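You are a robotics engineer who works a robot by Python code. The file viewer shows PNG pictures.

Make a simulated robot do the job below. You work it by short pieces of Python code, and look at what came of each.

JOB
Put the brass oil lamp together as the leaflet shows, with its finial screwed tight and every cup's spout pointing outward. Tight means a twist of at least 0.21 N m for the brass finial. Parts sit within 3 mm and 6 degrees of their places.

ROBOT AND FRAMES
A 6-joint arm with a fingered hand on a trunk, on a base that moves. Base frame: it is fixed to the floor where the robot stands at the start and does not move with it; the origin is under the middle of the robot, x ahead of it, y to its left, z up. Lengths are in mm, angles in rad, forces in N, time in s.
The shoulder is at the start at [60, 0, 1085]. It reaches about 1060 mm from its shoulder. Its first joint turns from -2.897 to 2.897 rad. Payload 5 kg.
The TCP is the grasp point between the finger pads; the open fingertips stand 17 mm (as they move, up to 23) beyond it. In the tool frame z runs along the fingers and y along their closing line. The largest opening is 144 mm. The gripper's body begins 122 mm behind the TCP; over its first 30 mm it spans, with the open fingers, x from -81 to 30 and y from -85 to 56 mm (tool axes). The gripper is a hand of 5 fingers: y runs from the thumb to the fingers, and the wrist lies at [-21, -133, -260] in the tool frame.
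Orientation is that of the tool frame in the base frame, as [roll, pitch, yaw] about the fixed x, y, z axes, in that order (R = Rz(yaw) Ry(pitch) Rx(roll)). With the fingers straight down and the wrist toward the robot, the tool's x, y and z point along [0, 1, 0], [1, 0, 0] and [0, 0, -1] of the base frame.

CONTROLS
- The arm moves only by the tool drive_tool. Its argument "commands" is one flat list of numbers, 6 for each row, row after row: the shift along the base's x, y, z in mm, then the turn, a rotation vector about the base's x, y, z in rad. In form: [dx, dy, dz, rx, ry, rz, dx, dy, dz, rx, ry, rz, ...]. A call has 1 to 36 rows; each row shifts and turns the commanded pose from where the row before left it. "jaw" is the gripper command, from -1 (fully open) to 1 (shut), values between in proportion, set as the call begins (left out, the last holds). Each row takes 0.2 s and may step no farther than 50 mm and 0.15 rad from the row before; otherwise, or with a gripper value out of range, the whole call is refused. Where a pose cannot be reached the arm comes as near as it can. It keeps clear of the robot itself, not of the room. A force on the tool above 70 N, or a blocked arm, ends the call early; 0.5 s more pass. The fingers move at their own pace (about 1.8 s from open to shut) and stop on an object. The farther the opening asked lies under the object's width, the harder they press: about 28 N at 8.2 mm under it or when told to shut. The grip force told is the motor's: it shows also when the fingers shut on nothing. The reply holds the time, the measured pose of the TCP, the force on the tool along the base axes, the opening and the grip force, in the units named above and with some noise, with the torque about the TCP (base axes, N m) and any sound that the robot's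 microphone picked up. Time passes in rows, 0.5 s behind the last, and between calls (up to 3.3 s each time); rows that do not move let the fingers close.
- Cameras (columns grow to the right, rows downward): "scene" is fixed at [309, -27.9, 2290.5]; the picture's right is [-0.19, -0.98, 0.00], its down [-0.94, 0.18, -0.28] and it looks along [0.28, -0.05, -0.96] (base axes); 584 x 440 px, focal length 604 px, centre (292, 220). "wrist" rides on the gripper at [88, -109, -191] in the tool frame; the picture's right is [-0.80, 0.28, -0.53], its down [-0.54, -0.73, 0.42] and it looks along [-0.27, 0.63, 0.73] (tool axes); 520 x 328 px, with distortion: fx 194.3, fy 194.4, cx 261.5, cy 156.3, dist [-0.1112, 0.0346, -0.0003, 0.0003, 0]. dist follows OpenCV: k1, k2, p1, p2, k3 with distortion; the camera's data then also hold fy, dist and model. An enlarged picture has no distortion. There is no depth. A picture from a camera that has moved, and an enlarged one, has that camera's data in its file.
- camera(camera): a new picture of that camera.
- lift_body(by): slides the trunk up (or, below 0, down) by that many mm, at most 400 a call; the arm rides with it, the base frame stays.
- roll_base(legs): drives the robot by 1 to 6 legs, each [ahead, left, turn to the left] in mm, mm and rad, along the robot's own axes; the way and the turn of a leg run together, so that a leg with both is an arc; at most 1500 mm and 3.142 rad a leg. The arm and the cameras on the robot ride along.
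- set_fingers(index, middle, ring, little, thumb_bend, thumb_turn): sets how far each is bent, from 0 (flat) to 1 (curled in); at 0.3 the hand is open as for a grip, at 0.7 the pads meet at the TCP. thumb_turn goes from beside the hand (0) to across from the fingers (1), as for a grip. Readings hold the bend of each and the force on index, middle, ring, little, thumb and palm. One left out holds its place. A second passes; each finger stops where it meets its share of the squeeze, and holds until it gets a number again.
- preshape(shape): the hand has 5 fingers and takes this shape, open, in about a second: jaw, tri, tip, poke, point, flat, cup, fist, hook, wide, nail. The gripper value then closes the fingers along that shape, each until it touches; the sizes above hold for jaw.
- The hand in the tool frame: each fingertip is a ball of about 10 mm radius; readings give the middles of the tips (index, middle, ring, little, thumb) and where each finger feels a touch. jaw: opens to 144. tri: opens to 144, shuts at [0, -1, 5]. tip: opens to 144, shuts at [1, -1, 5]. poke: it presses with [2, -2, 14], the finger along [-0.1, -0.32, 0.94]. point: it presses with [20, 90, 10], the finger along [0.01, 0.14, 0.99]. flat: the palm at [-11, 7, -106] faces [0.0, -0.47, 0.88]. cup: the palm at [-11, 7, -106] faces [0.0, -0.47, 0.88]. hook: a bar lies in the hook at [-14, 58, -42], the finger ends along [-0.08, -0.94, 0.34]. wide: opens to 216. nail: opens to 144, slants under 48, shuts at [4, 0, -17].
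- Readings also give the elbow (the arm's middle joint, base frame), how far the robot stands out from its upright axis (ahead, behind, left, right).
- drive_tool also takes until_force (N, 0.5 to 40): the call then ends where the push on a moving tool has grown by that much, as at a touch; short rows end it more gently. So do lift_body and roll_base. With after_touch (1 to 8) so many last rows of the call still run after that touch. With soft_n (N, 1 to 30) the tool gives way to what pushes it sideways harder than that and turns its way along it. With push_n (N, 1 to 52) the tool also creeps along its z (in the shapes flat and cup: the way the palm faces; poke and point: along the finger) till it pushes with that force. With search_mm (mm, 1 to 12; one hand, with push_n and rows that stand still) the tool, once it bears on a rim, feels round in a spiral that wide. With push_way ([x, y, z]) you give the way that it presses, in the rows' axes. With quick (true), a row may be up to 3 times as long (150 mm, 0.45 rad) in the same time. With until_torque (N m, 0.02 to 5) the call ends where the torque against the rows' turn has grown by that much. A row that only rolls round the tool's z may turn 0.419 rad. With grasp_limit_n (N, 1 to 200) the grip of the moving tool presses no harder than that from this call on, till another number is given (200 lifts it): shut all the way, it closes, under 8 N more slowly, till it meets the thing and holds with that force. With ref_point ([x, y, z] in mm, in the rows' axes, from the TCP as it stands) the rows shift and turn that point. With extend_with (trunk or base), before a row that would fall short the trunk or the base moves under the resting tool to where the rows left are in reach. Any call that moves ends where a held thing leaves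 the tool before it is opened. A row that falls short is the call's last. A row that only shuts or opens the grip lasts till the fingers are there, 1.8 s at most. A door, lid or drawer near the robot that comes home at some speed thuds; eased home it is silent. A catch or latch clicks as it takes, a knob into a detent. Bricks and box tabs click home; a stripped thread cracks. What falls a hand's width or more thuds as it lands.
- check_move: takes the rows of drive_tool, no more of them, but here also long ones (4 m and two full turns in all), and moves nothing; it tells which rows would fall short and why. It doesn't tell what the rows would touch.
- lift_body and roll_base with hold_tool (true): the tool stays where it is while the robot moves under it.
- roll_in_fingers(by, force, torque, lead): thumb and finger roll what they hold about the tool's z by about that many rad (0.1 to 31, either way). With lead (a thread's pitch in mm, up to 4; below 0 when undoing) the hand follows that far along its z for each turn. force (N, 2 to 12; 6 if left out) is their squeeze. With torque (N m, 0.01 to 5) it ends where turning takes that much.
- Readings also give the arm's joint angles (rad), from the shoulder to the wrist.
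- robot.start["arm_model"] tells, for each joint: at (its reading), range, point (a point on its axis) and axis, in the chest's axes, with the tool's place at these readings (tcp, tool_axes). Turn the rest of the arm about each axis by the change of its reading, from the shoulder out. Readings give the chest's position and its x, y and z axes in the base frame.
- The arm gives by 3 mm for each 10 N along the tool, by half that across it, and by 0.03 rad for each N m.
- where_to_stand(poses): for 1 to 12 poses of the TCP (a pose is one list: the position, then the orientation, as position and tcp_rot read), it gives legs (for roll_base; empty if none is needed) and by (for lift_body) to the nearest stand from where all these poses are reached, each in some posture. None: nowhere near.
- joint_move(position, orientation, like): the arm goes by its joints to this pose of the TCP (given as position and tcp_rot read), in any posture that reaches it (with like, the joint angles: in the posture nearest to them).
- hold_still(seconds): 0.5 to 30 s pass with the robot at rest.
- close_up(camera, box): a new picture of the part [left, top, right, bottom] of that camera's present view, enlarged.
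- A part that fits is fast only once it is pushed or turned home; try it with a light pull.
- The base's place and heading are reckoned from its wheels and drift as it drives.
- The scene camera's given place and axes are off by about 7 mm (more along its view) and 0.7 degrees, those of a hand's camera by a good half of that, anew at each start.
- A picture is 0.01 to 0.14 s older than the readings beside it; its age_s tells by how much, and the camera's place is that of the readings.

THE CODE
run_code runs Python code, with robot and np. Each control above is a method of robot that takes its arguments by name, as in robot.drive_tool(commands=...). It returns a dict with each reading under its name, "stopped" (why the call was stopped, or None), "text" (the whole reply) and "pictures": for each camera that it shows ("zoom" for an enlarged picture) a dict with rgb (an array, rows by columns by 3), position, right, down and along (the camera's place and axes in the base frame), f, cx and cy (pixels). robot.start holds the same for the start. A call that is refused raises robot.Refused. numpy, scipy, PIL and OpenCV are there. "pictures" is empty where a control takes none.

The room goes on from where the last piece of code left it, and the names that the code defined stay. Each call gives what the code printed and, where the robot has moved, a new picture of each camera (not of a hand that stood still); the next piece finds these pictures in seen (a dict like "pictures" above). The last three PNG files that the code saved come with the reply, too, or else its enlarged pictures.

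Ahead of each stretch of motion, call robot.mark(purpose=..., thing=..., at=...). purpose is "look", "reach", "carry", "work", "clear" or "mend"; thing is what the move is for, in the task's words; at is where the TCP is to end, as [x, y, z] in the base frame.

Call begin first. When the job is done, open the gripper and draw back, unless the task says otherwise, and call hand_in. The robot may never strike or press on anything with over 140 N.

Request:
begin()

```text
The code runs in /workdir/runs/start0.
time_s: 0.0
position: [401.2, -496.3, 1046.9]
tcp_rot: [3.142, -0.003, 1.571]
wrist_force: [-0.1, 0.3, 0.4]
ft_torque: [0.0, 0.01, 0.01]
width: 143.9
grip_force: 0.1
shape: jaw
bend: [0.3, 0.3, 0.3, 0.3, 0.3, 0.97]
finger forces: [0.0, 0.1, 0.0, 0.1, 0.0, 0.1]
fingertips: [[9.1, 81.7, 5.4], [-15.6, 81.8, 5.7], [-39.4, 82.8, 0.5], [-60.6, 80.5, -26.2], [0.5, -83.4, 4.0]]
joint angles: [1.189, 0.34, 0.0, 1.564, 0.333, 1.267, -1.827]
elbow: [119.1, -142.9, 1406.2]
trunk travel left (down, up): [-494.0, 96.0]
robot x, y, heading: [0.2, -2.2, 0.001]
stands out: [508.0, 319.0, 319.0, 584.0]
chest position: [-0.8, -0.9, 1083.8]
chest axes: [[1.0, 0.0, -0.0003], [0.0, 1.0, 0.001], [0.0003, -0.001, 1.0]]
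at 0 s; pictures: scene, wrist
```

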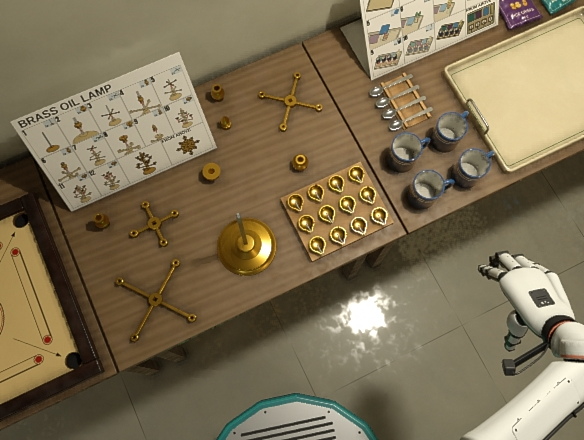

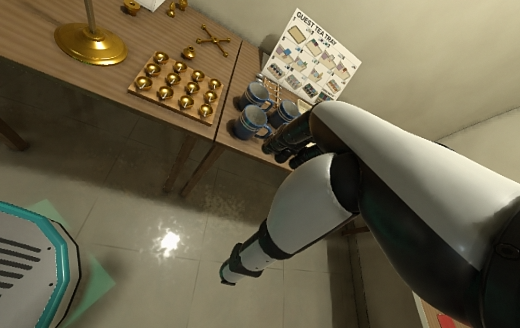

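```python
from PIL import Image
import json
print({k:v for k,v in robot.start.items() if k not in('pictures','text')})
for k,p in robot.start['pictures'].items(): print(k,{a:b for a,b in p.items() if a!='rgb'})
def zoom(cam,box,name):
    r=robot.close_up(camera=cam,box=box)
    p=r['pictures']['zoom']
    Image.fromarray(p['rgb']).save(name)
    print(name,p['rgb'].shape,{a:b for a,b in p.items() if a!='rgb'})
    return p
z1=zoom('scene',[5,45,225,215],'a.png')
z2=zoom('scene',[10,90,120,215],'b.png')
z3=zoom('scene',[105,50,220,185],'c.png')
```

```text
{'stopped': None, 'time_s': 0.0, 'position': [401.2, -496.3, 1046.9], 'tcp_rot': [3.142, -0.003, 1.571], 'wrist_force': [-0.1, 0.3, 0.4], 'ft_torque': [0.0, 0.01, 0.01], 'width': 143.9, 'grip_force': 0.1, 'shape': 'jaw', 'bend': [0.3, 0.3, 0.3, 0.3, 0.3, 0.97], 'finger forces': [0.0, 0.1, 0.0, 0.1, 0.0, 0.1], 'fingertips': [[9.1, 81.7, 5.4], [-15.6, 81.8, 5.7], [-39.4, 82.8, 0.5], [-60.6, 80.5, -26.2], [0.5, -83.4, 4.0]], 'joint angles': [1.189, 0.34, 0.0, 1.564, 0.333, 1.267, -1.827], 'elbow': [119.1, -142.9, 1406.2], 'trunk travel left (down, up)': [-494.0, 96.0], 'robot x, y, heading': [0.2, -2.2, 0.001], 'stands out': [508.0, 319.0, 319.0, 584.0], 'chest position': [-0.8, -0.9, 1083.8], 'chest axes': [[1.0, 0.0, -0.0003], [0.0, 1.0, 0.001], [0.0003, -0.001, 1.0]], 'arm_model': {'at': [1.18927, 0.34069, 0.0, 1.56434, 0.33406, 1.26798, -1.82771], 'range': [[-2.86234, 2.86234], [-1.46608, 2.05949], [0.0, 0.0], [0.03491, 2.56563], [-2.86234, 2.86234], [-2.86234, 2.86234], [-3.00197, 3.00197]], 'point': [[59.7, 0.9, -171.4], [59.6, 1.1, 0.3], [72.8, -31.7, 100.3], [117.3, -142.5, 320.8], [168.2, -269.5, 314.8], [266.4, -514.2, 223.5], [308.5, -514.3, 167.6]], 'axis': [[0.0003, -0.001, -1.0], [0.9281, 0.3723, -0.0001],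 [0.0, 0.0, 0.0], [0.9281, 0.3723, -0.0001], [0.3518, -0.8771, -0.3271], [0.9698, -0.2203, 0.1047], [0.6017, -0.001, -0.7987]], 'slides': [False, False, False, False, False, False, False], 'tcp': [399.7, -493.2, -36.7], 'tool_axes': [[0.0004, 1.0, -0.001], [1.0, -0.0004, -0.0001], [-0.0001, -0.001, -1.0]]}}
scene {'position': array([ 309. ,  -27.9, 2290.5]), 'right': array([-0.1882, -0.9821,  0.    ]), 'down': array([-0.9422,  0.1806, -0.2824]), 'along': array([ 0.2773, -0.0532, -0.9593]), 'f': 604.4, 'cx': 292.0, 'cy': 220.0, 'age_s': 0.107}
wrist {'position': array([ 292.3, -409. , 1237.4]), 'right': array([ 0.2852, -0.7979,  0.5311]), 'down': array([-0.7264, -0.5414, -0.4232]), 'along': array([ 0.6252, -0.2651, -0.734 ]), 'f': 194.3, 'cx': 261.5, 'cy': 156.3, 'fy': 194.4, 'dist': array([-0.1112,  0.0346, -0.0003,  0.0003,  0.    ]), 'model': 'radial', 'age_s': 0.104}
a.png (440, 584, 3) {'position': array([ 309. ,  -27.9, 2290.5]), 'right': array([-0.1882, -0.9821,  0.    ]), 'down': array([-0.9422,  0.1806, -0.2824]), 'along': array([ 0.2773, -0.0532, -0.9593]), 'f': 1564.4, 'cx': 750.1, 'cy': 452.9, 'age_s': 0.107}
b.png (440, 584, 3) {'position': array([ 309. ,  -27.9, 2290.5]), 'right': array([-0.1882, -0.9821,  0.    ]), 'down': array([-0.9422,  0.1806, -0.2824]), 'along': array([ 0.2773, -0.0532, -0.9593]), 'f': 2127.6, 'cx': 1027.8, 'cy': 457.6, 'age_s': 0.107}
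c.png (440, 584, 3) {'position': array([ 309. ,  -27.9, 2290.5]), 'right': array([-0.1882, -0.9821,  0.    ]), 'down': array([-0.9422,  0.1806, -0.2824]), 'along': array([ 0.2773, -0.0532, -0.9593]), 'f': 1970.0, 'cx': 714.1, 'cy': 554.1, 'age_s': 0.107}
at 0 s; pictures: a.png, b.png, c.png
```

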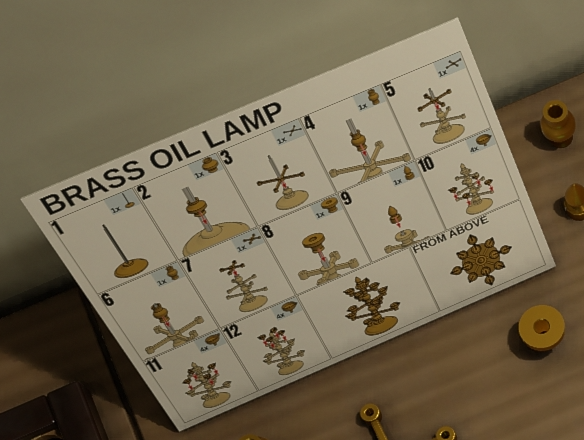

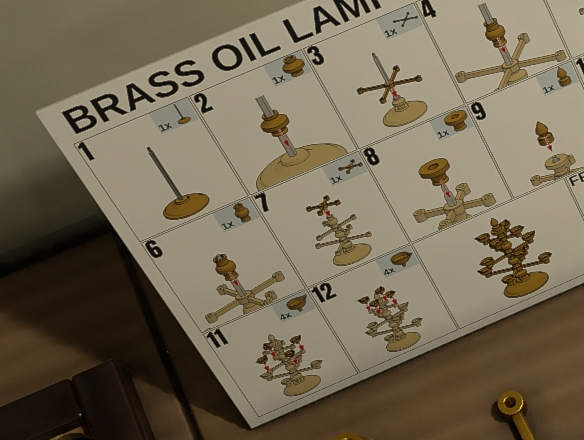

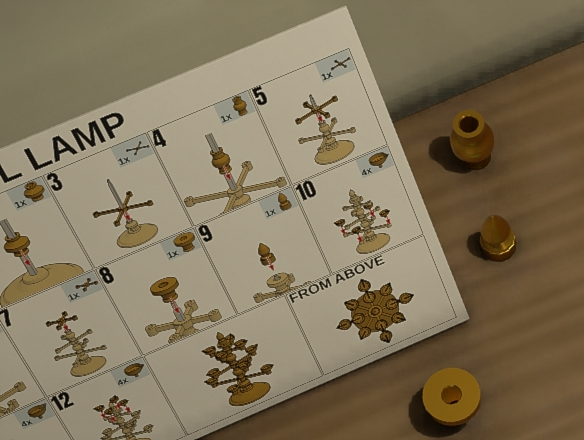

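```python
import cv2
S=robot.start['pictures']['scene']
def zq(cam,box):
    return robot.close_up(camera=cam,box=box)['pictures']['zoom']
def mosaic(box,k=6,n=1):
    l,t,r,b=box
    out=np.zeros((int((b-t)*k),int((r-l)*k),3),np.float32);wt=np.zeros(out.shape[:2],np.float32)
    w,h=584/6,440/6
    nx=max(1,int(np.ceil((r-l)/(w-6))));ny=max(1,int(np.ceil((b-t)/(h-6))))
    for i in range(nx):
        for j in range(ny):
            cx=l+(r-l)*(i+.5)/nx; cy=t+(b-t)*(j+.5)/ny
            x0=min(max(cx-w/2,0),584-w);y0=min(max(cy-h/2,0),440-h)
            for _ in range(n):
                p=zq('scene',[x0,y0,x0+w,y0+h])
                s=p['f']/604.4
                # zoom px u = cx_z + s*(U-292)
                a=k/s
                M=np.array([[a,0,k*(292-l)-a*p['cx']+ (a-1)*0.5],[0,a,k*(220-t)-a*p['cy']+(a-1)*0.5]])
                im=cv2.warpAffine(p['rgb'].astype(np.float32),M,(out.shape[1],out.shape[0]),flags=cv2.INTER_CUBIC)
                m=np.zeros(p['rgb'].shape[:2],np.float32);m[3:-3,3:-3]=1
                m=cv2.warpAffine(m,M,(out.shape[1],out.shape[0]),flags=cv2.INTER_NEAREST)
                out+=im*m[...,None];wt+=m
    return np.clip(out/np.maximum(wt,1e-3)[...,None],0,255).astype(np.uint8)
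L=mosaic([5,45,225,215],n=2)
Image.fromarray(L).save('leaf_m.png')
src=np.float32([[21,197],[458,17],[554,266],[179,431]])
src=(src-np.array([750.1,452.9]))/(1564.4/604.4)+np.array([292,220])
src=np.float32((src-[5,45])*6)
H=cv2.getPerspectiveTransform(src,np.float32([[0,0],[2000,0],[2000,1420],[0,1420]]))
R=cv2.warpPerspective(L,H,(2000,1420),flags=cv2.INTER_CUBIC)
R=np.clip(R*1.5,0,255).astype(np.uint8)
Image.fromarray(R).save('leaf.png')
```

```text
at 0 s; pictures: leaf_m.png, leaf.png
```

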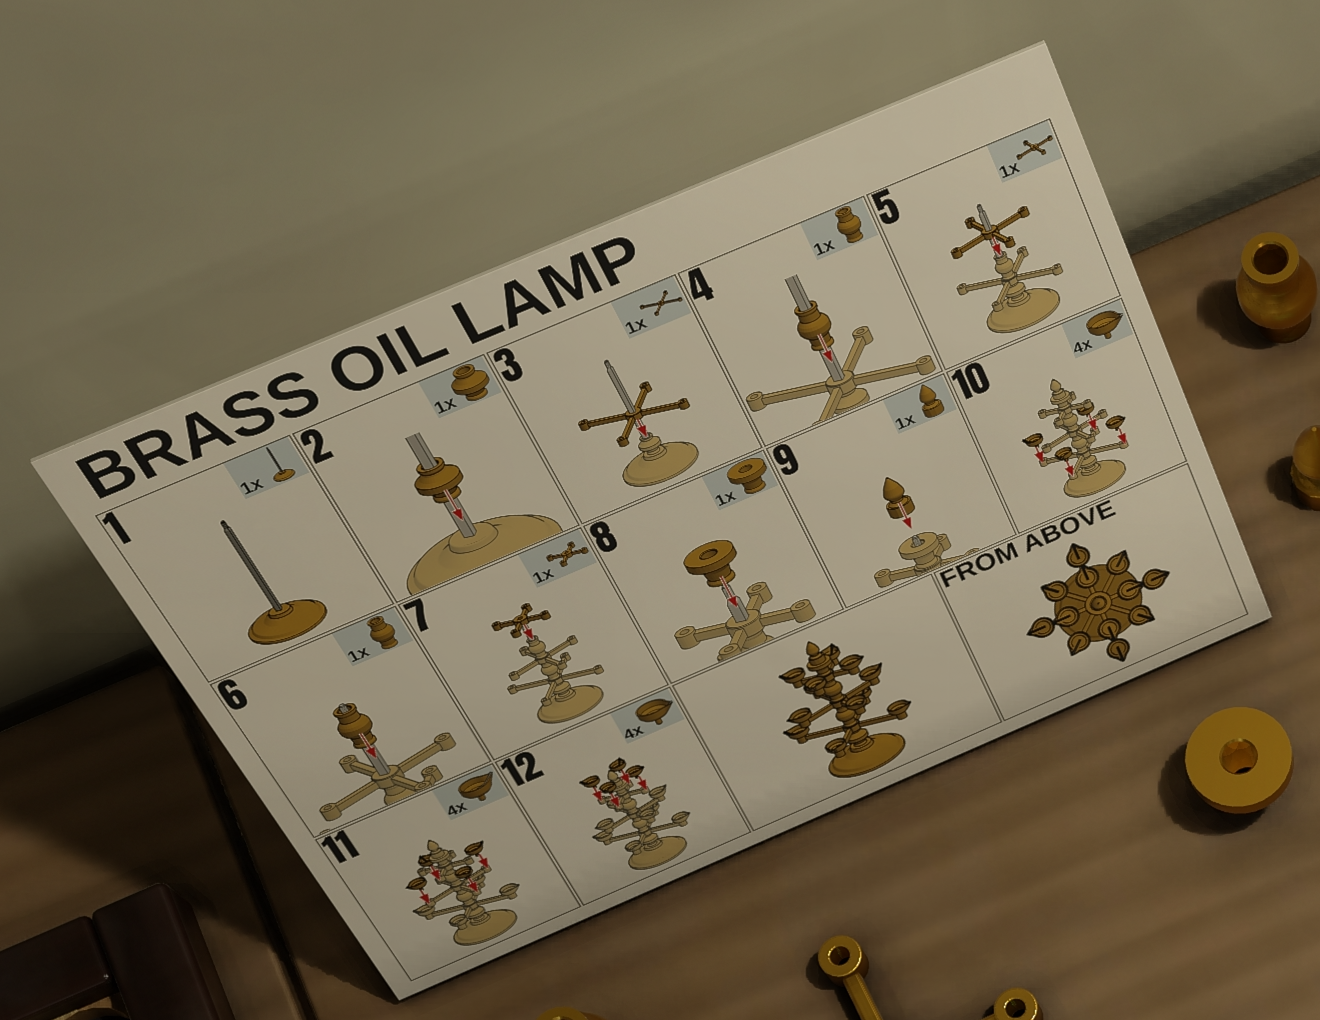

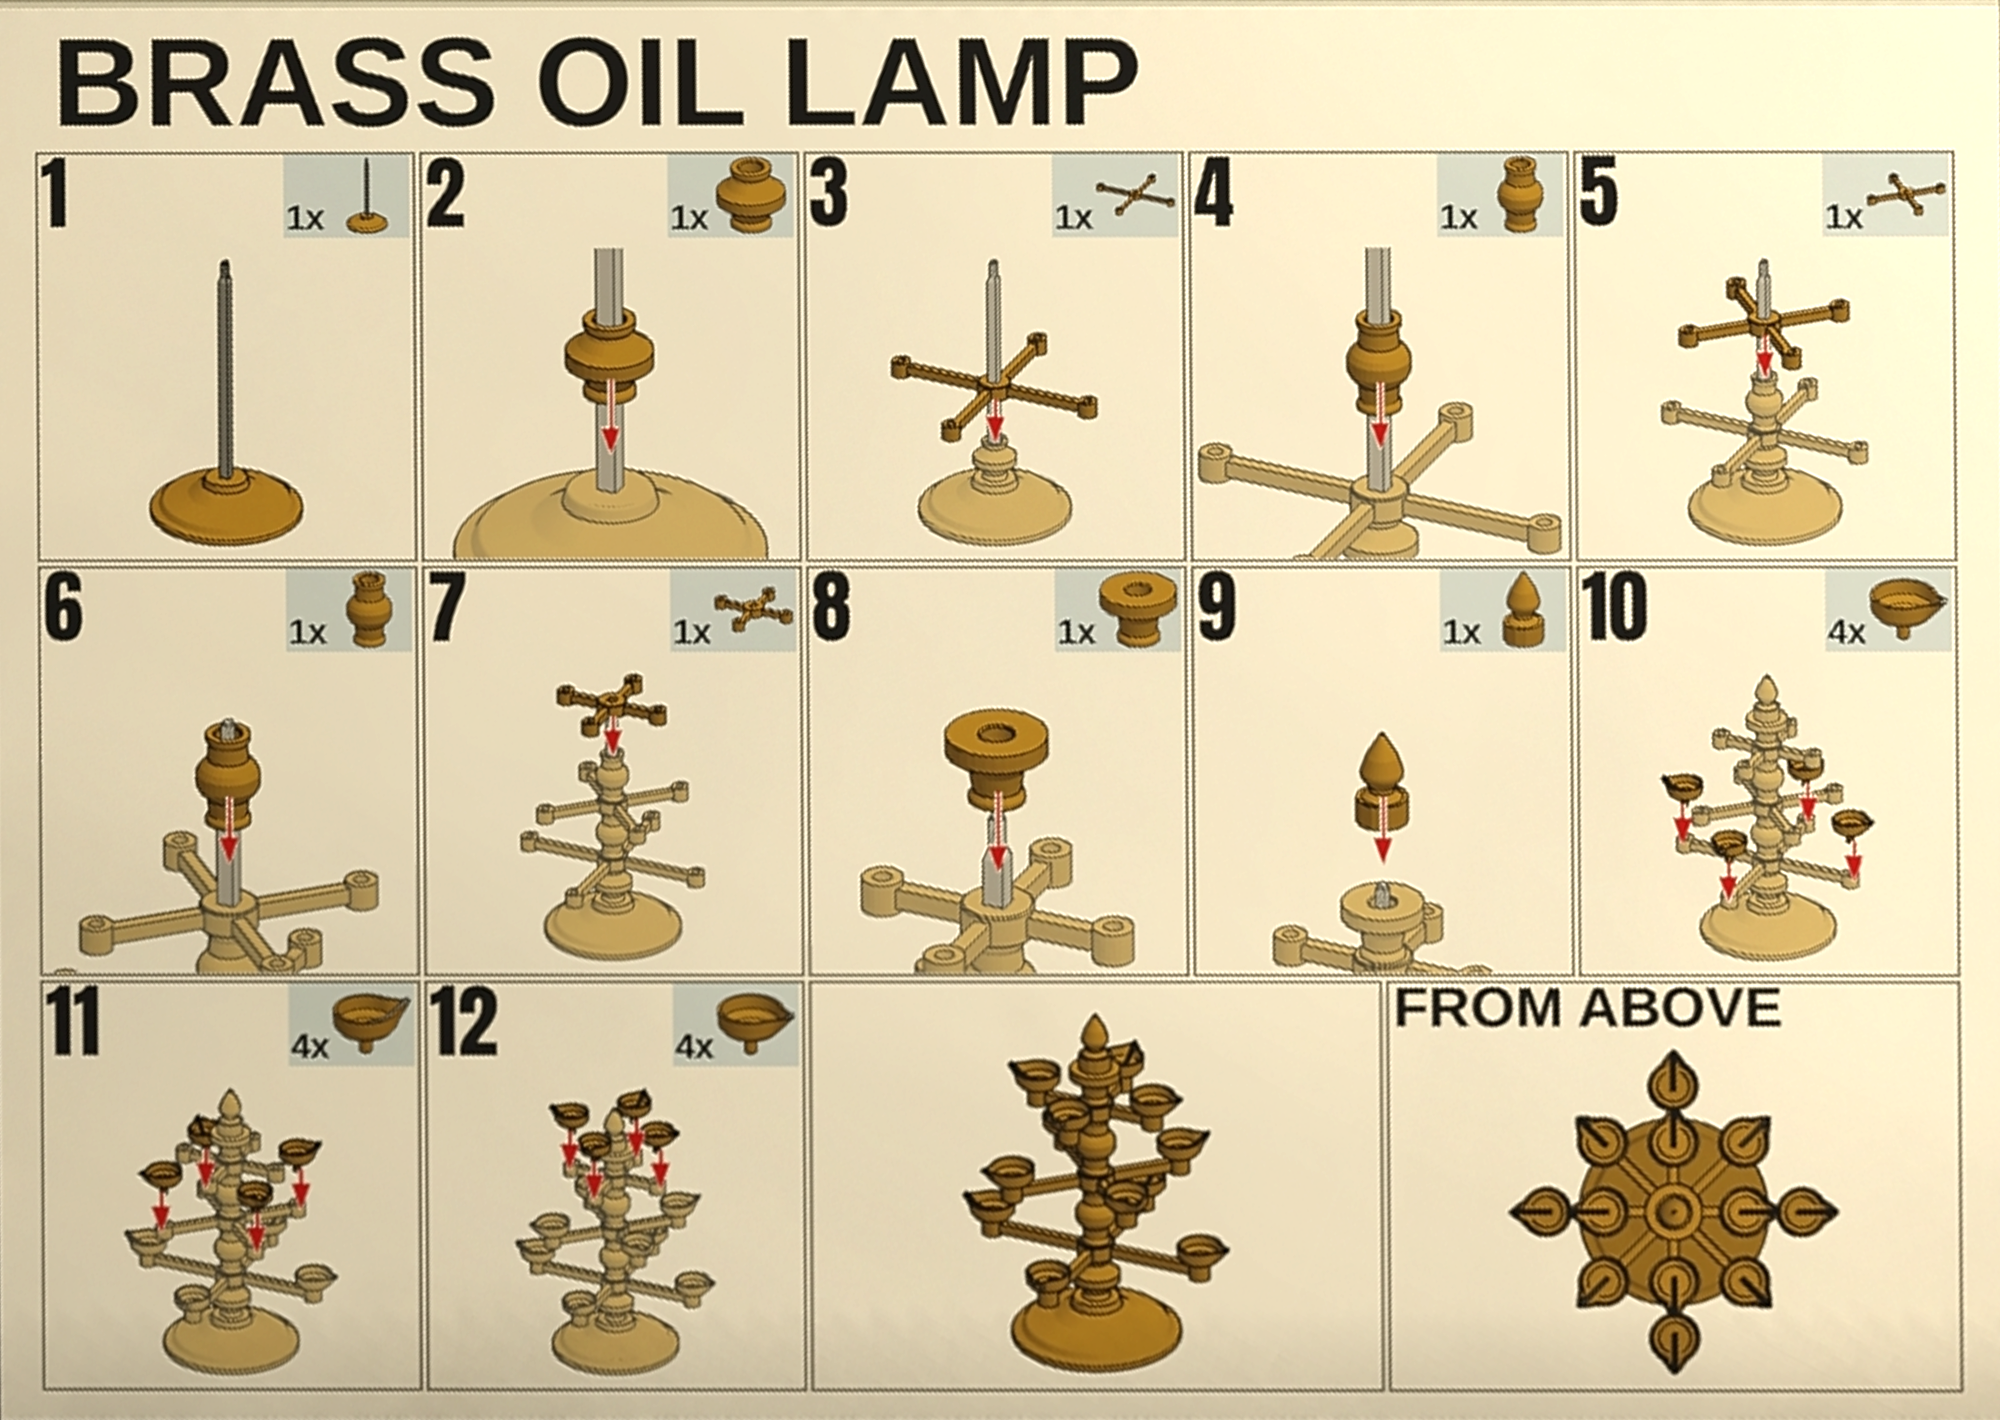

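```python
A=mosaic([80,190,290,350],n=2)
B=mosaic([190,60,400,270],n=2)
g=lambda im:np.clip(255*(im/255.)**0.75,0,255).astype(np.uint8)
Image.fromarray(g(A)).save('a.png');Image.fromarray(g(B)).save('b.png')
```

```text
at 0 s; pictures: a.png, b.png
```

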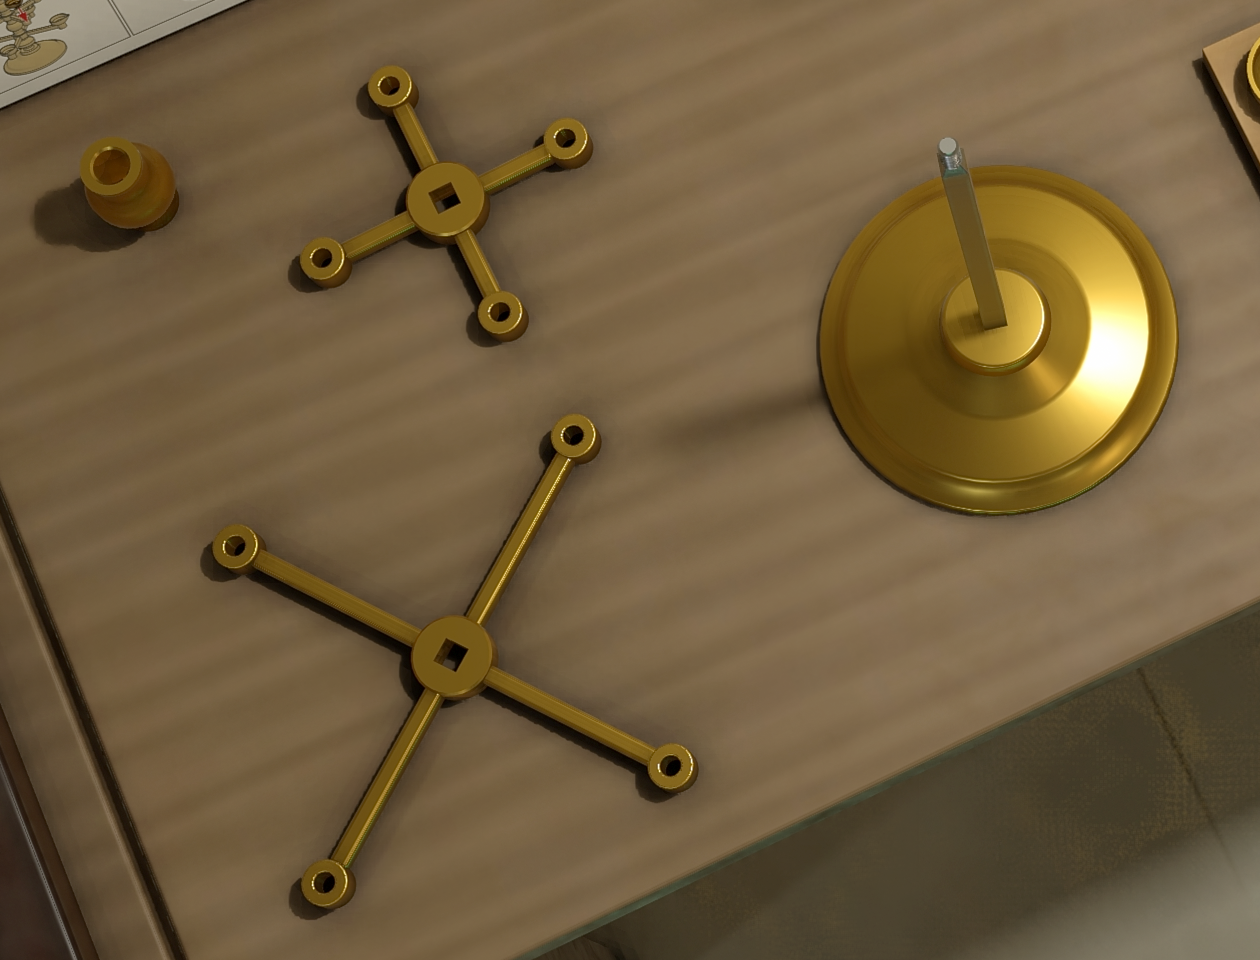

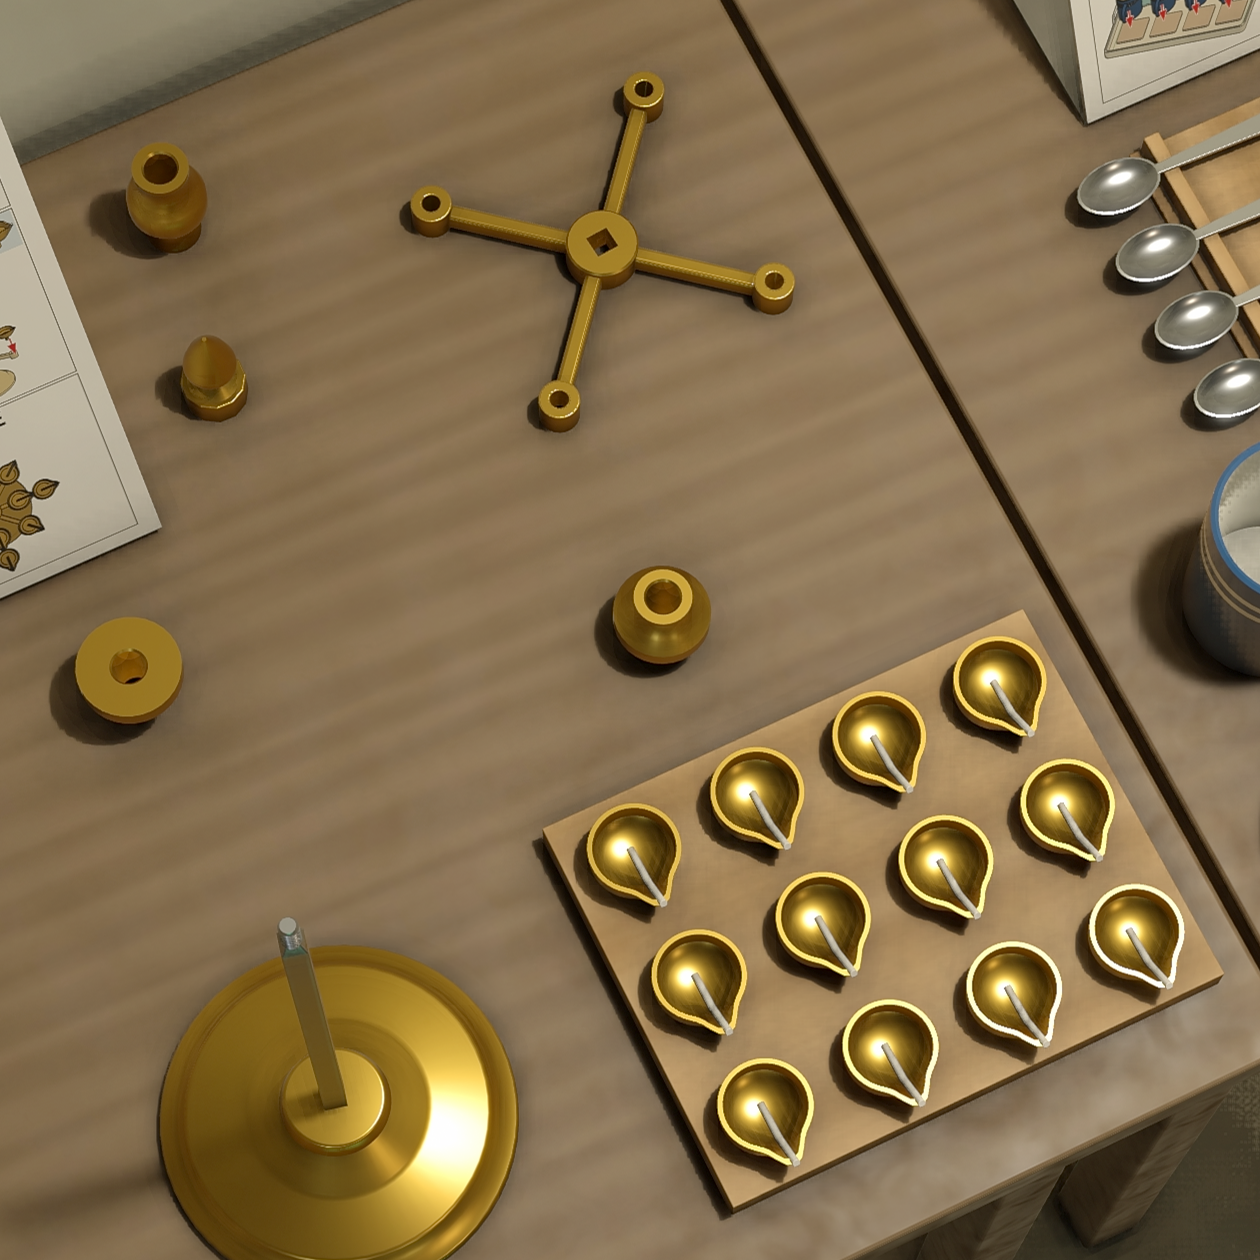

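```python
w1=zoom('wrist',[40,0,160,80],'a.png')
w2=zoom('wrist',[120,40,230,125],'b.png')
w3=zoom('wrist',[150,0,250,64],'c.png')
```

```text
a.png (327, 520, 3) {'position': array([ 292.3, -409. , 1237.4]), 'right': array([ 0.2852, -0.7979,  0.5311]), 'down': array([-0.7264, -0.5414, -0.4232]), 'along': array([ 0.6252, -0.2651, -0.734 ]), 'f': 694.3, 'cx': 884.4, 'cy': 612.3, 'age_s': 0.104}
b.png (327, 520, 3) {'position': array([ 292.3, -409. , 1237.4]), 'right': array([ 0.2852, -0.7979,  0.5311]), 'down': array([-0.7264, -0.5414, -0.4232]), 'along': array([ 0.6252, -0.2651, -0.734 ]), 'f': 672.4, 'cx': 580.6, 'cy': 436.1, 'age_s': 0.104}
c.png (327, 520, 3) {'position': array([ 292.3, -409. , 1237.4]), 'right': array([ 0.2852, -0.7979,  0.5311]), 'down': array([-0.7264, -0.5414, -0.4232]), 'along': array([ 0.6252, -0.2651, -0.734 ]), 'f': 841.7, 'cx': 548.7, 'cy': 736.8, 'age_s': 0.104}
at 0 s; pictures: a.png, b.png, c.png
```

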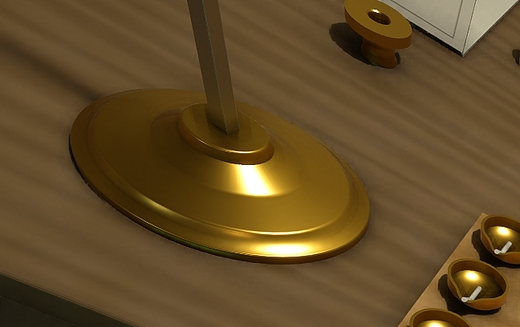

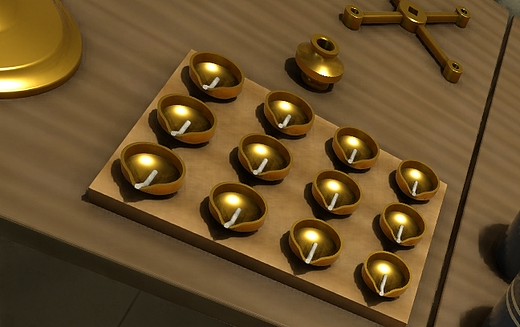

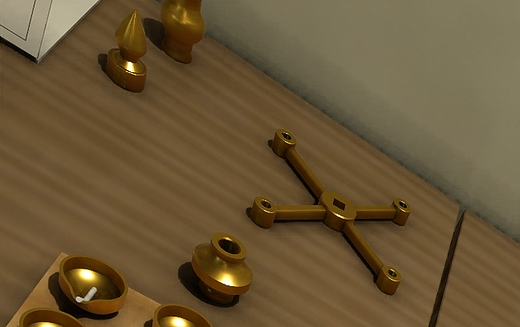

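```python
def ray(p,u,v):
    x=(u-p['cx'])/p['f'];y=(v-p['cy'])/p.get('fy',p['f'])
    if 'dist' in p:
        x,y=cv2.undistortPoints(np.array([[[u,v]]],float),np.array([[p['f'],0,p['cx']],[0,p['fy'],p['cy']],[0,0,1]]),np.array(p['dist']))[0,0]
    d=np.array(p['along'])+x*np.array(p['right'])+y*np.array(p['down'])
    return np.array(p['position'],float),d/np.linalg.norm(d)
def onz(p,u,v,z):
    o,d=ray(p,u,v);return o+d*(z-o[2])/d[2]
def proj(p,X):
    X=np.array(X,float)-p['position']
    x=X@p['right']/(X@p['along']);y=X@p['down']/(X@p['along'])
    if 'dist' in p:
        k=p['dist'];r2=x*x+y*y;s=1+k[0]*r2+k[1]*r2*r2
        x,y=x*s+2*k[2]*x*y+k[3]*(r2+2*x*x),y*s+k[2]*(r2+2*y*y)+2*k[3]*x*y
    return np.stack([p['cx']+p['f']*x,p['cy']+p.get('fy',p['f'])*y],-1)
def tri(rays):
    Am=np.zeros((3,3));b=np.zeros(3)
    for o,d in rays:
        P=np.eye(3)-np.outer(d,d);Am+=P;b+=P@o
    X=np.linalg.solve(Am,b)
    return X,[float(np.linalg.norm(np.cross(X-o,d))) for o,d in rays]
def mcam(box,k=6):
    p={a:b for a,b in S.items() if a!='rgb'};p['f']=604.4*k;p['cx']=(292-box[0])*k;p['cy']=(220-box[1])*k;return p
pA=mcam([80,190]);pB=mcam([190,60])
np.set_printoptions(precision=1,suppress=True)
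pairs={'holder far-left':((543,829),w2,(192,49)),'holder near-left':((733,1208),w2,(89,187)),'holder far-right':((1023,610),w2,(447,184)),
'knop top':((662,595),w3,(228,245)),'mid hub':((602,241),w3,(339,204)),'mid e1':((431,202),w3,(286,135)),'mid e2':((559,399),w3,(265,204)),'mid e3':((774,280),w3,(392,274)),'mid e4':((644,88),w3,(403,205)),
'finial tip':((205,338),w3,(135,9)),'collar':((129,665),w1,(379,16)),'leaflet corner':((160,527),w3,(38,62)),'rod foot':((334,1098),w1,(225,126)),
'tip cup0':((663,904),w2,(206,87)),'tip cup11':((1168,985),w2,(381,294)),'tip cup8':((796,1162),w2,(139,186))}
for k,(a,w,b) in pairs.items(): print(k,*tri([ray(pB,*a),ray(w,*b)]))
```

```text
holder far-left [822.5 -97.7 752.5] [4.458609457337921, 4.458609457338173]
holder near-left [ 636.4 -145.5  749.5] [2.6496435730006795, 2.6496435730005814]
holder far-right [ 884.1 -334.5  754.1] [7.105710401073848, 7.105710401073958]
knop top [ 911.6 -170.   780.5] [5.15959051196476, 5.159590511964797]
mid hub [1102.7 -181.   755.2] [7.231637964062118, 7.2316379640620445]
mid e1 [1137.7 -105.1  755.5] [6.6932668149620635, 6.69326681496196]
mid e2 [1027.2 -145.3  754.3] [6.213015687380073, 6.21301568738002]
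mid e3 [1068.1 -257.   754.1] [7.698669006960877, 7.698669006960983]
mid e4 [1178.3 -216.9  755.1] [8.271739241912558, 8.271739241912483]
finial tip [1067.1   10.9  796.5] [5.121758361519824, 5.12175836151989]
collar [926.3  71.2 773.5] [4.140003046066009, 4.140003046066047]
leaflet corner [1005.9   47.9  739. ] [5.643313789972865, 5.643313789972623]
rod foot [709.6  15.8 779.4] [2.3934525888346005, 2.393452588834613]
tip cup0 [ 771.9 -142.3  772.9] [4.562366513287112, 4.562366513287118]
tip cup11 [ 695.3 -353.9  767.2] [5.566904032858913, 5.566904032858848]
tip cup8 [ 647.  -175.   770.3] [3.0795931967518397, 3.0795931967517944]
at 0 s; pictures: none, as the robot has not moved
```

```python
from scipy.spatial.transform import Rotation as Ro
from scipy.optimize import least_squares
zt=738
def P(p,u,v,h): return onz(p,u,v,zt+h)
big=[P(pA,*q,16) for q in [(575,435),(672,765),(325,882),(235,546)]];print('big',np.mean(big,0),[np.linalg.norm(b-np.mean(big,0)) for b in big],np.degrees(np.arctan2(*(big[0]-big[2])[1::-1])))
sm=[P(pA,*q,16) for q in [(391,86),(567,138),(501,311),(323,257)]];print('small',np.mean(sm,0),[np.linalg.norm(b-np.mean(sm,0)) for b in sm],np.degrees(np.arctan2(*(sm[0]-sm[2])[1::-1])))
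md=[P(pB,*q,16) for q in [(644,88),(774,280),(559,399),(431,202)]];print('mid',np.mean(md,0),[np.linalg.norm(b-np.mean(md,0)) for b in md],np.degrees(np.arctan2(*(md[0]-md[2])[1::-1])))
print('vaseL',P(pA,111,166,58),'vaseF',P(pB,159,167,58),'knop',P(pB,662,595,42),'collar',P(pB,129,665,34),'finial',P(pB,205,338,58))
print('base dia',np.linalg.norm(P(pA,819,340,3)-P(pA,1179,340,3)),'rodfoot',P(pA,992,318,40))
for h in (260,280,300):print(h,P(pA,948,146,h))
print('edge',P(pA,520,958,0),P(pA,1260,597,0),P(pB,845,1258,0),P(pB,1260,1060,0))
print('wall',P(pB,25,160,0),P(pB,410,0,0))
print('leaflet bottom',P(pB,160,527,0),onz(mcam([5,45]),399,999,zt))
for q in [(633,850),(757,793),(879,737),(1000,682),(699,976),(765,1105),(1136,931)]:print('cup',P(pB,*q,32))
print('rod face',P(pA,983,330,40),P(pA,1007,325,40))
print('hub dia',np.linalg.norm(P(pA,411,655,16)-P(pA,493,655,16)),'socket',np.linalg.norm(P(pA,648,765,16)-P(pA,696,765,16)),'cup',np.linalg.norm(P(pB,717,1105,32)-P(pB,813,1105,32)))
print('knop dia',np.linalg.norm(P(pB,613,615,22)-P(pB,711,615,22)),'vase',np.linalg.norm(P(pB,127,200,30)-P(pB,207,200,30)),'collar',np.linalg.norm(P(pB,76,665,34)-P(pB,182,665,34)),'finial',np.linalg.norm(P(pB,183,390,16)-P(pB,247,390,16)))
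C=mosaic([470,240,584,400],n=1);Image.fromarray(g(C)).save('c.png')
w4=zoom('wrist',[200,80,420,300],'b.png')
D=mosaic([200,200,297,273],n=4);Image.fromarray(g(cv2.resize(D,None,fx=2.5,fy=2.5,interpolation=cv2.INTER_CUBIC))).save('a.png')
```

```text
big [612.1 269.  754. ] [np.float64(106.40760879988855), np.float64(106.57546086258624), np.float64(106.31605830850776), np.float64(106.79406441179674)] -37.10857855421107
small [813.9 246.4 754. ] [np.float64(58.503157039292354), np.float64(58.825599639059796), np.float64(58.593860740312344), np.float64(58.74157578547947)] 17.250503555362087
mid [1099.2 -174.7  754. ] [np.float64(83.00836183696052), np.float64(82.8964736837557), np.float64(83.26773594243596), np.float64(83.03251717573308)] -24.67720967733589
vaseL [841.1 378.4 796. ] vaseF [1152.9   22.   796. ] knop [ 908.6 -165.7  780. ] collar [923.7  74.1 772. ] finial [1063.8   14.8  796. ]
base dia 158.28740816673496 rodfoot [708.1  18.1 778. ]
260 [718.3  16.5 998. ]
280 [ 712.    15.8 1018. ]
300 [ 705.6   15.1 1038. ]
edge [482.8 260.1 738. ] [574.5 -73.6 738. ] [ 605.7 -188.2  738. ] [ 658.5 -387.   738. ]
wall [1201.4   86.2  738. ] [1251.9 -109.2  738. ]
leaflet bottom [1002.2   52.   738. ] [892.8 463.8 738. ]
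cup [ 796.4 -130.8  770. ]
cup [ 812.2 -189.8  770. ]
cup [ 827.8 -248.4  770. ]
cup [ 843.1 -307.   770. ]
cup [ 734.2 -148.1  770. ]
cup [ 672.  -164.8  770. ]
cup [ 718.3 -340.2  770. ]
rod face [703.6  22.8 778. ] [703.8  12.3 778. ]
hub dia 34.87160196754455 socket 20.238633871577306 cup 41.46983432781507
knop dia 44.35602742566236 vase 37.31297536098634 collar 47.402815634671 finial 29.637687823371643
b.png (327, 520, 3) {'position': array([ 292.3, -409. , 1237.4]), 'right': array([ 0.3, -0.8,  0.5]), 'down': array([-0.7, -0.5, -0.4]), 'along': array([ 0.6, -0.3, -0.7]), 'f': 265.1, 'cx': 186.2, 'cy': 112.2, 'age_s': 0.104}
at 0 s; pictures: c.png, b.png, a.png
```

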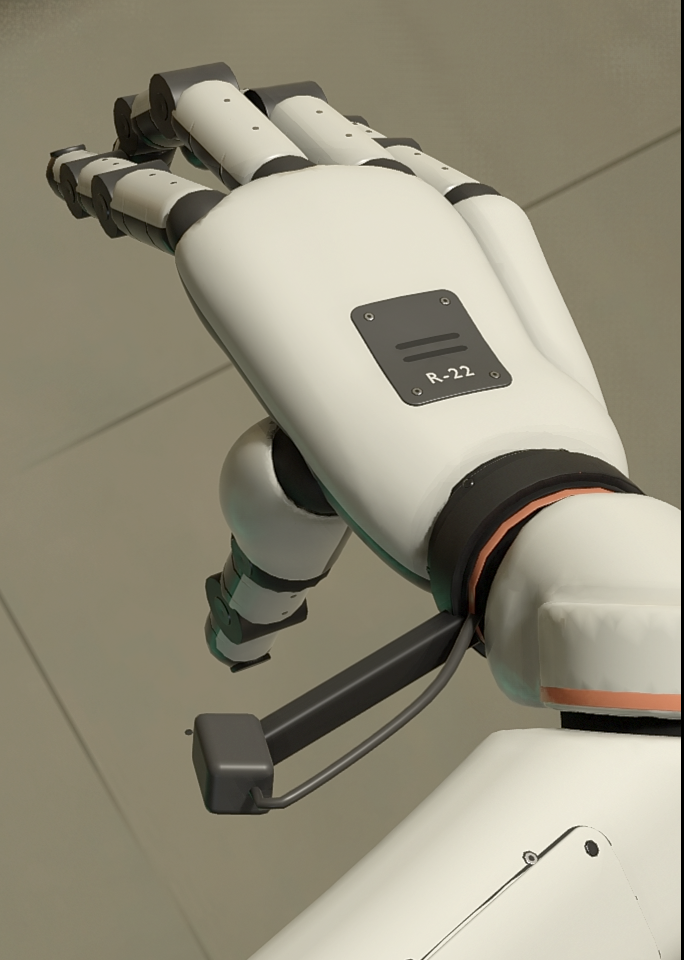

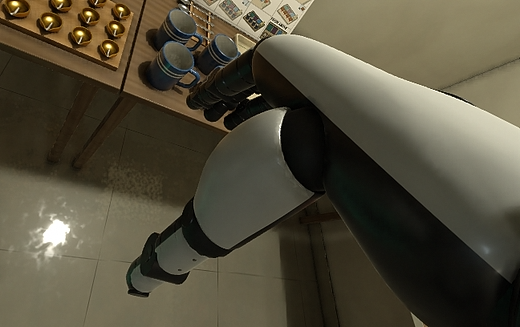

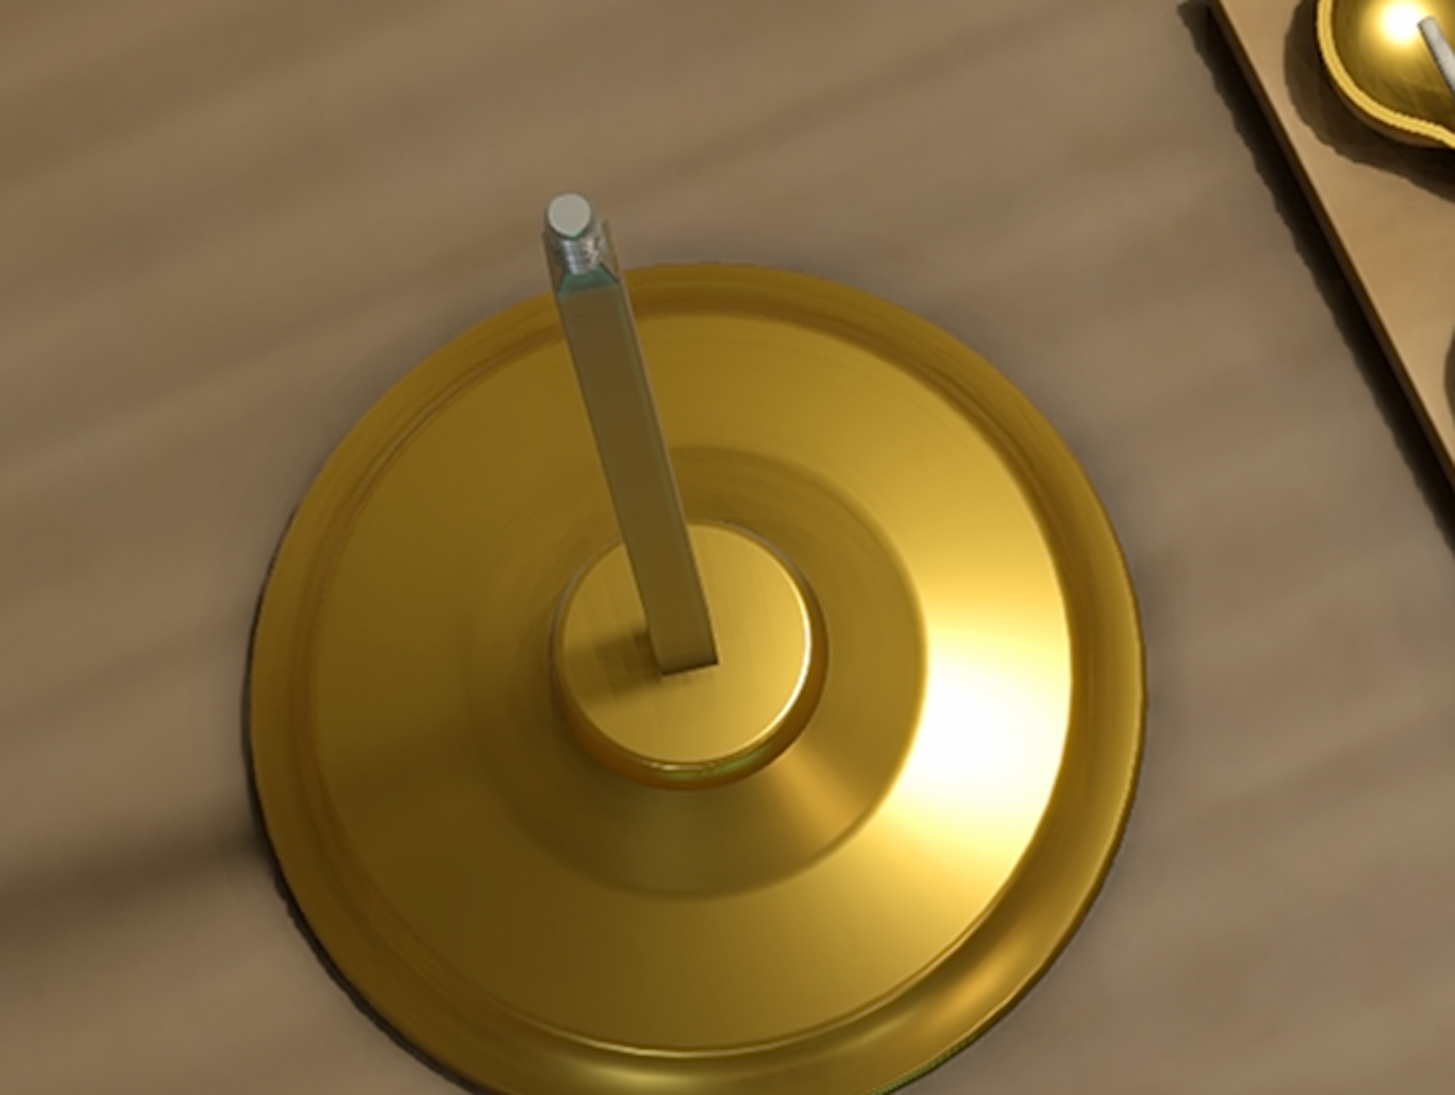

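```python
AM=robot.start['arm_model']
JI=[0,1,3,4,5,6]
q0=np.array(AM['at'])[JI];JP=np.array(AM['point'])[JI];JA=np.array(AM['axis'])[JI];JA=JA/np.linalg.norm(JA,axis=1)[:,None];JR=np.array(AM['range'])[JI]
T0p=np.array(AM['tcp']);T0R=np.array(AM['tool_axes']).T
def rod(a,t):
    K=np.array([[0,-a[2],a[1]],[a[2],0,-a[0]],[-a[1],a[0],0]]);return np.eye(3)+np.sin(t)*K+(1-np.cos(t))*K@K
def fk(q,full=False):
    R=np.eye(3);t=np.zeros(3);pts=[];ax=[]
    for i in range(6):
        pts.append(R@JP[i]+t);ax.append(R@JA[i])
        Ri=rod(JA[i],q[i]-q0[i]);t=R@(JP[i]-Ri@JP[i])+t;R=R@Ri
    p=R@T0p+t;Rt=R@T0R
    return (p,Rt,np.array(pts),np.array(ax)) if full else (p,Rt)
def ik(p,R,q,chest,it=60):
    q=np.array(q,float);p=np.array(p)-chest
    for _ in range(it):
        a,b,pts,ax=fk(q,True)
        e=np.r_[p-a,200*Ro.from_matrix(R@b.T).as_rotvec()]
        if np.linalg.norm(e)<0.05:break
        J=np.vstack([np.cross(ax,a-pts).T,200*ax.T])
        dq=J.T@np.linalg.solve(J@J.T+25*np.eye(6),e);dq*=min(1,0.3/np.abs(dq).max())
        q=np.clip(q+dq,JR[:,0],JR[:,1])
    return q,np.linalg.norm(e)
def Rz(d):return Ro.from_euler('z',d,degrees=True).as_matrix()
Rdown=np.array([[0,1,0],[1,0,0],[0,0,-1.]]).T
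def ori(yaw,tilt=0,pitch=0):
    # yaw: heading of tool y; tilt: about tool y, lifts tool x; pitch: about tool x, fingers lean forward
    return Rz(yaw)@Ro.from_euler('y',-pitch,degrees=True).as_matrix()@Ro.from_euler('x',tilt,degrees=True).as_matrix()@Rdown
print(np.round(ori(0,30),2), np.round(ori(0,0,20),2))
def sweep(p,tilt,chest,yaws,q=None):
    out={}
    qs,_=ik(p,ori(0,tilt),np.array([0,0.5,1.3,0,1.0,0]) if q is None else q,chest,200)
    for sg in(1,-1):
        q=qs.copy()
        for y in range(0,sg*185,sg*5):
            q,e=ik(p,ori(y,tilt),q,chest)
            if e>1:break
            out[y]=q
    return out
np.set_printoptions(precision=2,suppress=True)
for bx in (150,200):
  ch=np.array([bx,0,1084.])
  for nm,p,t in [('rod top',[708,17,1050],30),('rod low',[708,17,800],30),('farvase',[1153,22,770],30),('mid',[1099,-175,750],30),('big',[612,269,750],30),('lvase',[841,378,770],30),('cupnear',[600,17,850],0),('cupfar',[815,17,850],0),('cup top',[650,17,1000],0),('tray',[672,-165,765],0),('tray2',[843,-307,765],0),('finial',[1064,15,750],0)]:
    o=sweep(p,t,ch,None)
    print(bx,nm,(min(o),max(o),o[min(o)],o.get(0),o[max(o)]) if o else None)
```

```text
[[ 0.   1.   0. ]
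 [ 0.9  0.   0.5]
 [ 0.5  0.  -0.9]] [[ 0.   0.9  0.3]
 [ 1.   0.   0. ]
 [ 0.   0.3 -0.9]]
150 rod top (-180, 105, array([-0.25,  0.66,  1.19, -1.54,  2.84,  2.27]), array([ 0.35, -0.07,  2.17,  0.76,  0.89, -1.06]), array([ 0.11,  0.76,  1.03, -0.67,  2.7 , -2.86]))
150 rod low (-30, 135, array([ 0.15,  0.37,  2.5 ,  2.68,  0.63, -2.43]), array([ 0.35,  0.48,  2.28,  1.61,  0.74, -2.04]), array([-0.04,  1.11,  1.04, -0.62,  2.23, -2.97]))
150 farvase None
150 mid None
150 big (0, 175, array([-0.42,  0.53,  2.51,  2.74,  0.82, -2.56]), array([-0.42,  0.53,  2.51,  2.74,  0.82, -2.56]), array([-0.64,  1.15,  1.11, -0.61,  2.08, -2.98]))
150 lvase (0, 70, array([-0.43,  0.81,  1.73,  2.55,  0.26, -2.04]), array([-0.43,  0.81,  1.73,  2.55,  0.26, -2.04]), array([-0.27,  1.43,  0.51,  0.4 ,  1.54, -1.51]))
150 cupnear None
150 cupfar (-180, 120, array([-0.05,  1.13,  0.75, -0.91,  2.45,  2.24]), array([ 0.01,  0.4 ,  2.03,  0.1 ,  0.08, -0.14]), array([ 0.13,  0.95,  1.08, -0.1 ,  1.87, -2.95]))
150 cup top (-180, 120, array([-0.06,  0.43,  1.55, -0.78,  2.26,  2.38]), array([ 0.02, -0.3 ,  2.4 , -0.09,  0.46, -0.16]), array([ 0.17,  0.32,  1.71, -0.12,  1.89, -2.99]))
150 tray (-15, 100, array([ 0.43,  0.41,  2.36,  2.68,  0.33, -3.  ]), array([ 0.52,  0.44,  2.31,  2.  ,  0.41, -2.66]), array([ 0.53,  0.8 ,  1.61,  0.09,  1.46, -2.99]))
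150 tray2 (-145, 75, array([ 0.28,  1.42,  0.43, -1.23,  2.13,  1.55]), array([ 0.58,  0.83,  1.55,  0.94,  0.45, -1.62]), array([ 0.62,  1.42,  0.42, -0.01,  1.89, -2.62]))
150 finial (-50, 35, array([-0.14,  1.43,  0.44, -0.97,  1.17,  0.97]), array([ 0.01,  1.2 ,  0.88, -0.1 ,  0.48, -0.15]), array([ 0.11,  1.47,  0.38,  0.28,  1.01, -1.25]))
200 rod top (-180, 115, array([-0.28,  0.51,  1.42, -1.32,  2.61,  2.51]), array([ 0.4 , -0.2 ,  2.3 ,  0.74,  0.94, -1.1 ]), array([ 0.07,  0.62,  1.25, -0.72,  2.63, -2.96]))
200 rod low (-15, 145, array([ 0.32,  0.35,  2.54,  2.12,  0.73, -2.31]), array([ 0.4 ,  0.41,  2.41,  1.64,  0.78, -2.15]), array([-0.1 ,  0.96,  1.33, -0.59,  2.03, -2.97]))
200 farvase None
200 mid None
200 big None
200 lvase (0, 85, array([-0.47,  0.73,  1.89,  2.77,  0.34, -2.27]), array([-0.47,  0.73,  1.89,  2.77,  0.34, -2.27]), array([-0.31,  1.44,  0.48,  0.26,  1.75, -1.73]))
200 cupnear None
200 cupfar (-90, 120, array([-0.27,  0.58,  1.74,  2.83, -1.34, -0.52]), array([ 0.01,  0.3 ,  2.19,  0.63,  0.02, -0.65]), array([ 0.14,  0.8 ,  1.35, -0.03,  1.74, -2.95]))
200 cup top (-180, 120, array([-0.07,  0.3 ,  1.74, -0.72,  2.17,  2.45]), array([ 0.02, -0.46,  2.52, -0.1 ,  0.51, -0.18]), array([ 0.19,  0.19,  1.88, -0.11,  1.85, -3.  ]))
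200 tray (-10, 95, array([ 0.53,  0.35,  2.48,  2.4 ,  0.42, -2.94]), array([ 0.59,  0.37,  2.44,  2.01,  0.47, -2.78]), array([ 0.59,  0.7 ,  1.8 ,  0.16,  1.35, -2.98]))
200 tray2 (-25, 90, array([ 0.54,  0.69,  1.82,  1.73,  0.07, -1.85]), array([ 0.63,  0.74,  1.71,  1.11,  0.45, -1.84]), array([ 0.63,  1.31,  0.63, -0.14,  1.97, -2.93]))
200 finial (-75, 60, array([-0.18,  1.47,  0.38, -1.13,  1.56,  1.22]), array([ 0.01,  1.03,  1.2 , -0.05,  0.3 , -0.11]), array([ 0.15,  1.54,  0.23,  0.25,  1.4 , -1.79]))
at 0 s; pictures: none, as the robot has not moved
```

```python
robot.mark(purpose='reach',thing='knop (first brass spacer)',at=[909,-166,762])
r=robot.preshape(shape='tip');print(r['text'])
C=mosaic([470,240,584,400],n=1);Image.fromarray(g(C)).save('c.png')
w4=zoom('wrist',[200,80,420,300],'b.png')
```

```text
time_s: 0.9
position: [401.2, -496.2, 1047.2]
tcp_rot: [-3.14, -0.003, 1.569]
wrist_force: [-1.2, 0.1, 0.1]
ft_torque: [-0.01, 0.03, -0.03]
width: 140.0
grip_force: 0.1
shape: tip
bend: [0.32, 0.9, 0.94, 0.93, 0.31, 0.97]
finger forces: [0.0, 0.0, 0.0, 0.0, 0.0, 0.0]
fingertips: [[1.1, 76.6, 6.3], [-12.7, -4.5, -62.2], [-37.4, -11.4, -76.7], [-51.9, -13.6, -79.7], [0.5, -83.4, 4.0]]
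joint angles: [1.189, 0.34, 0.0, 1.564, 0.333, 1.267, -1.826]
elbow: [119.1, -142.9, 1406.2]
trunk travel left (down, up): [-494.0, 96.0]
robot x, y, heading: [0.2, -2.2, 0.001]
stands out: [490.0, 319.0, 319.0, 584.0]
chest position: [-0.9, -0.9, 1083.8]
chest axes: [[1.0, 0.0, -0.0003], [0.0, 1.0, 0.001], [0.0003, -0.001, 1.0]]
b.png (327, 520, 3) {'position': array([ 292.4, -408.8, 1237.8]), 'right': array([ 0.28, -0.8 ,  0.53]), 'down': array([-0.73, -0.54, -0.42]), 'along': array([ 0.62, -0.27, -0.73]), 'f': 265.1, 'cx': 186.2, 'cy': 112.2, 'age_s': 0.105}
at 1 s; pictures: scene, wrist, c.png, b.png
```

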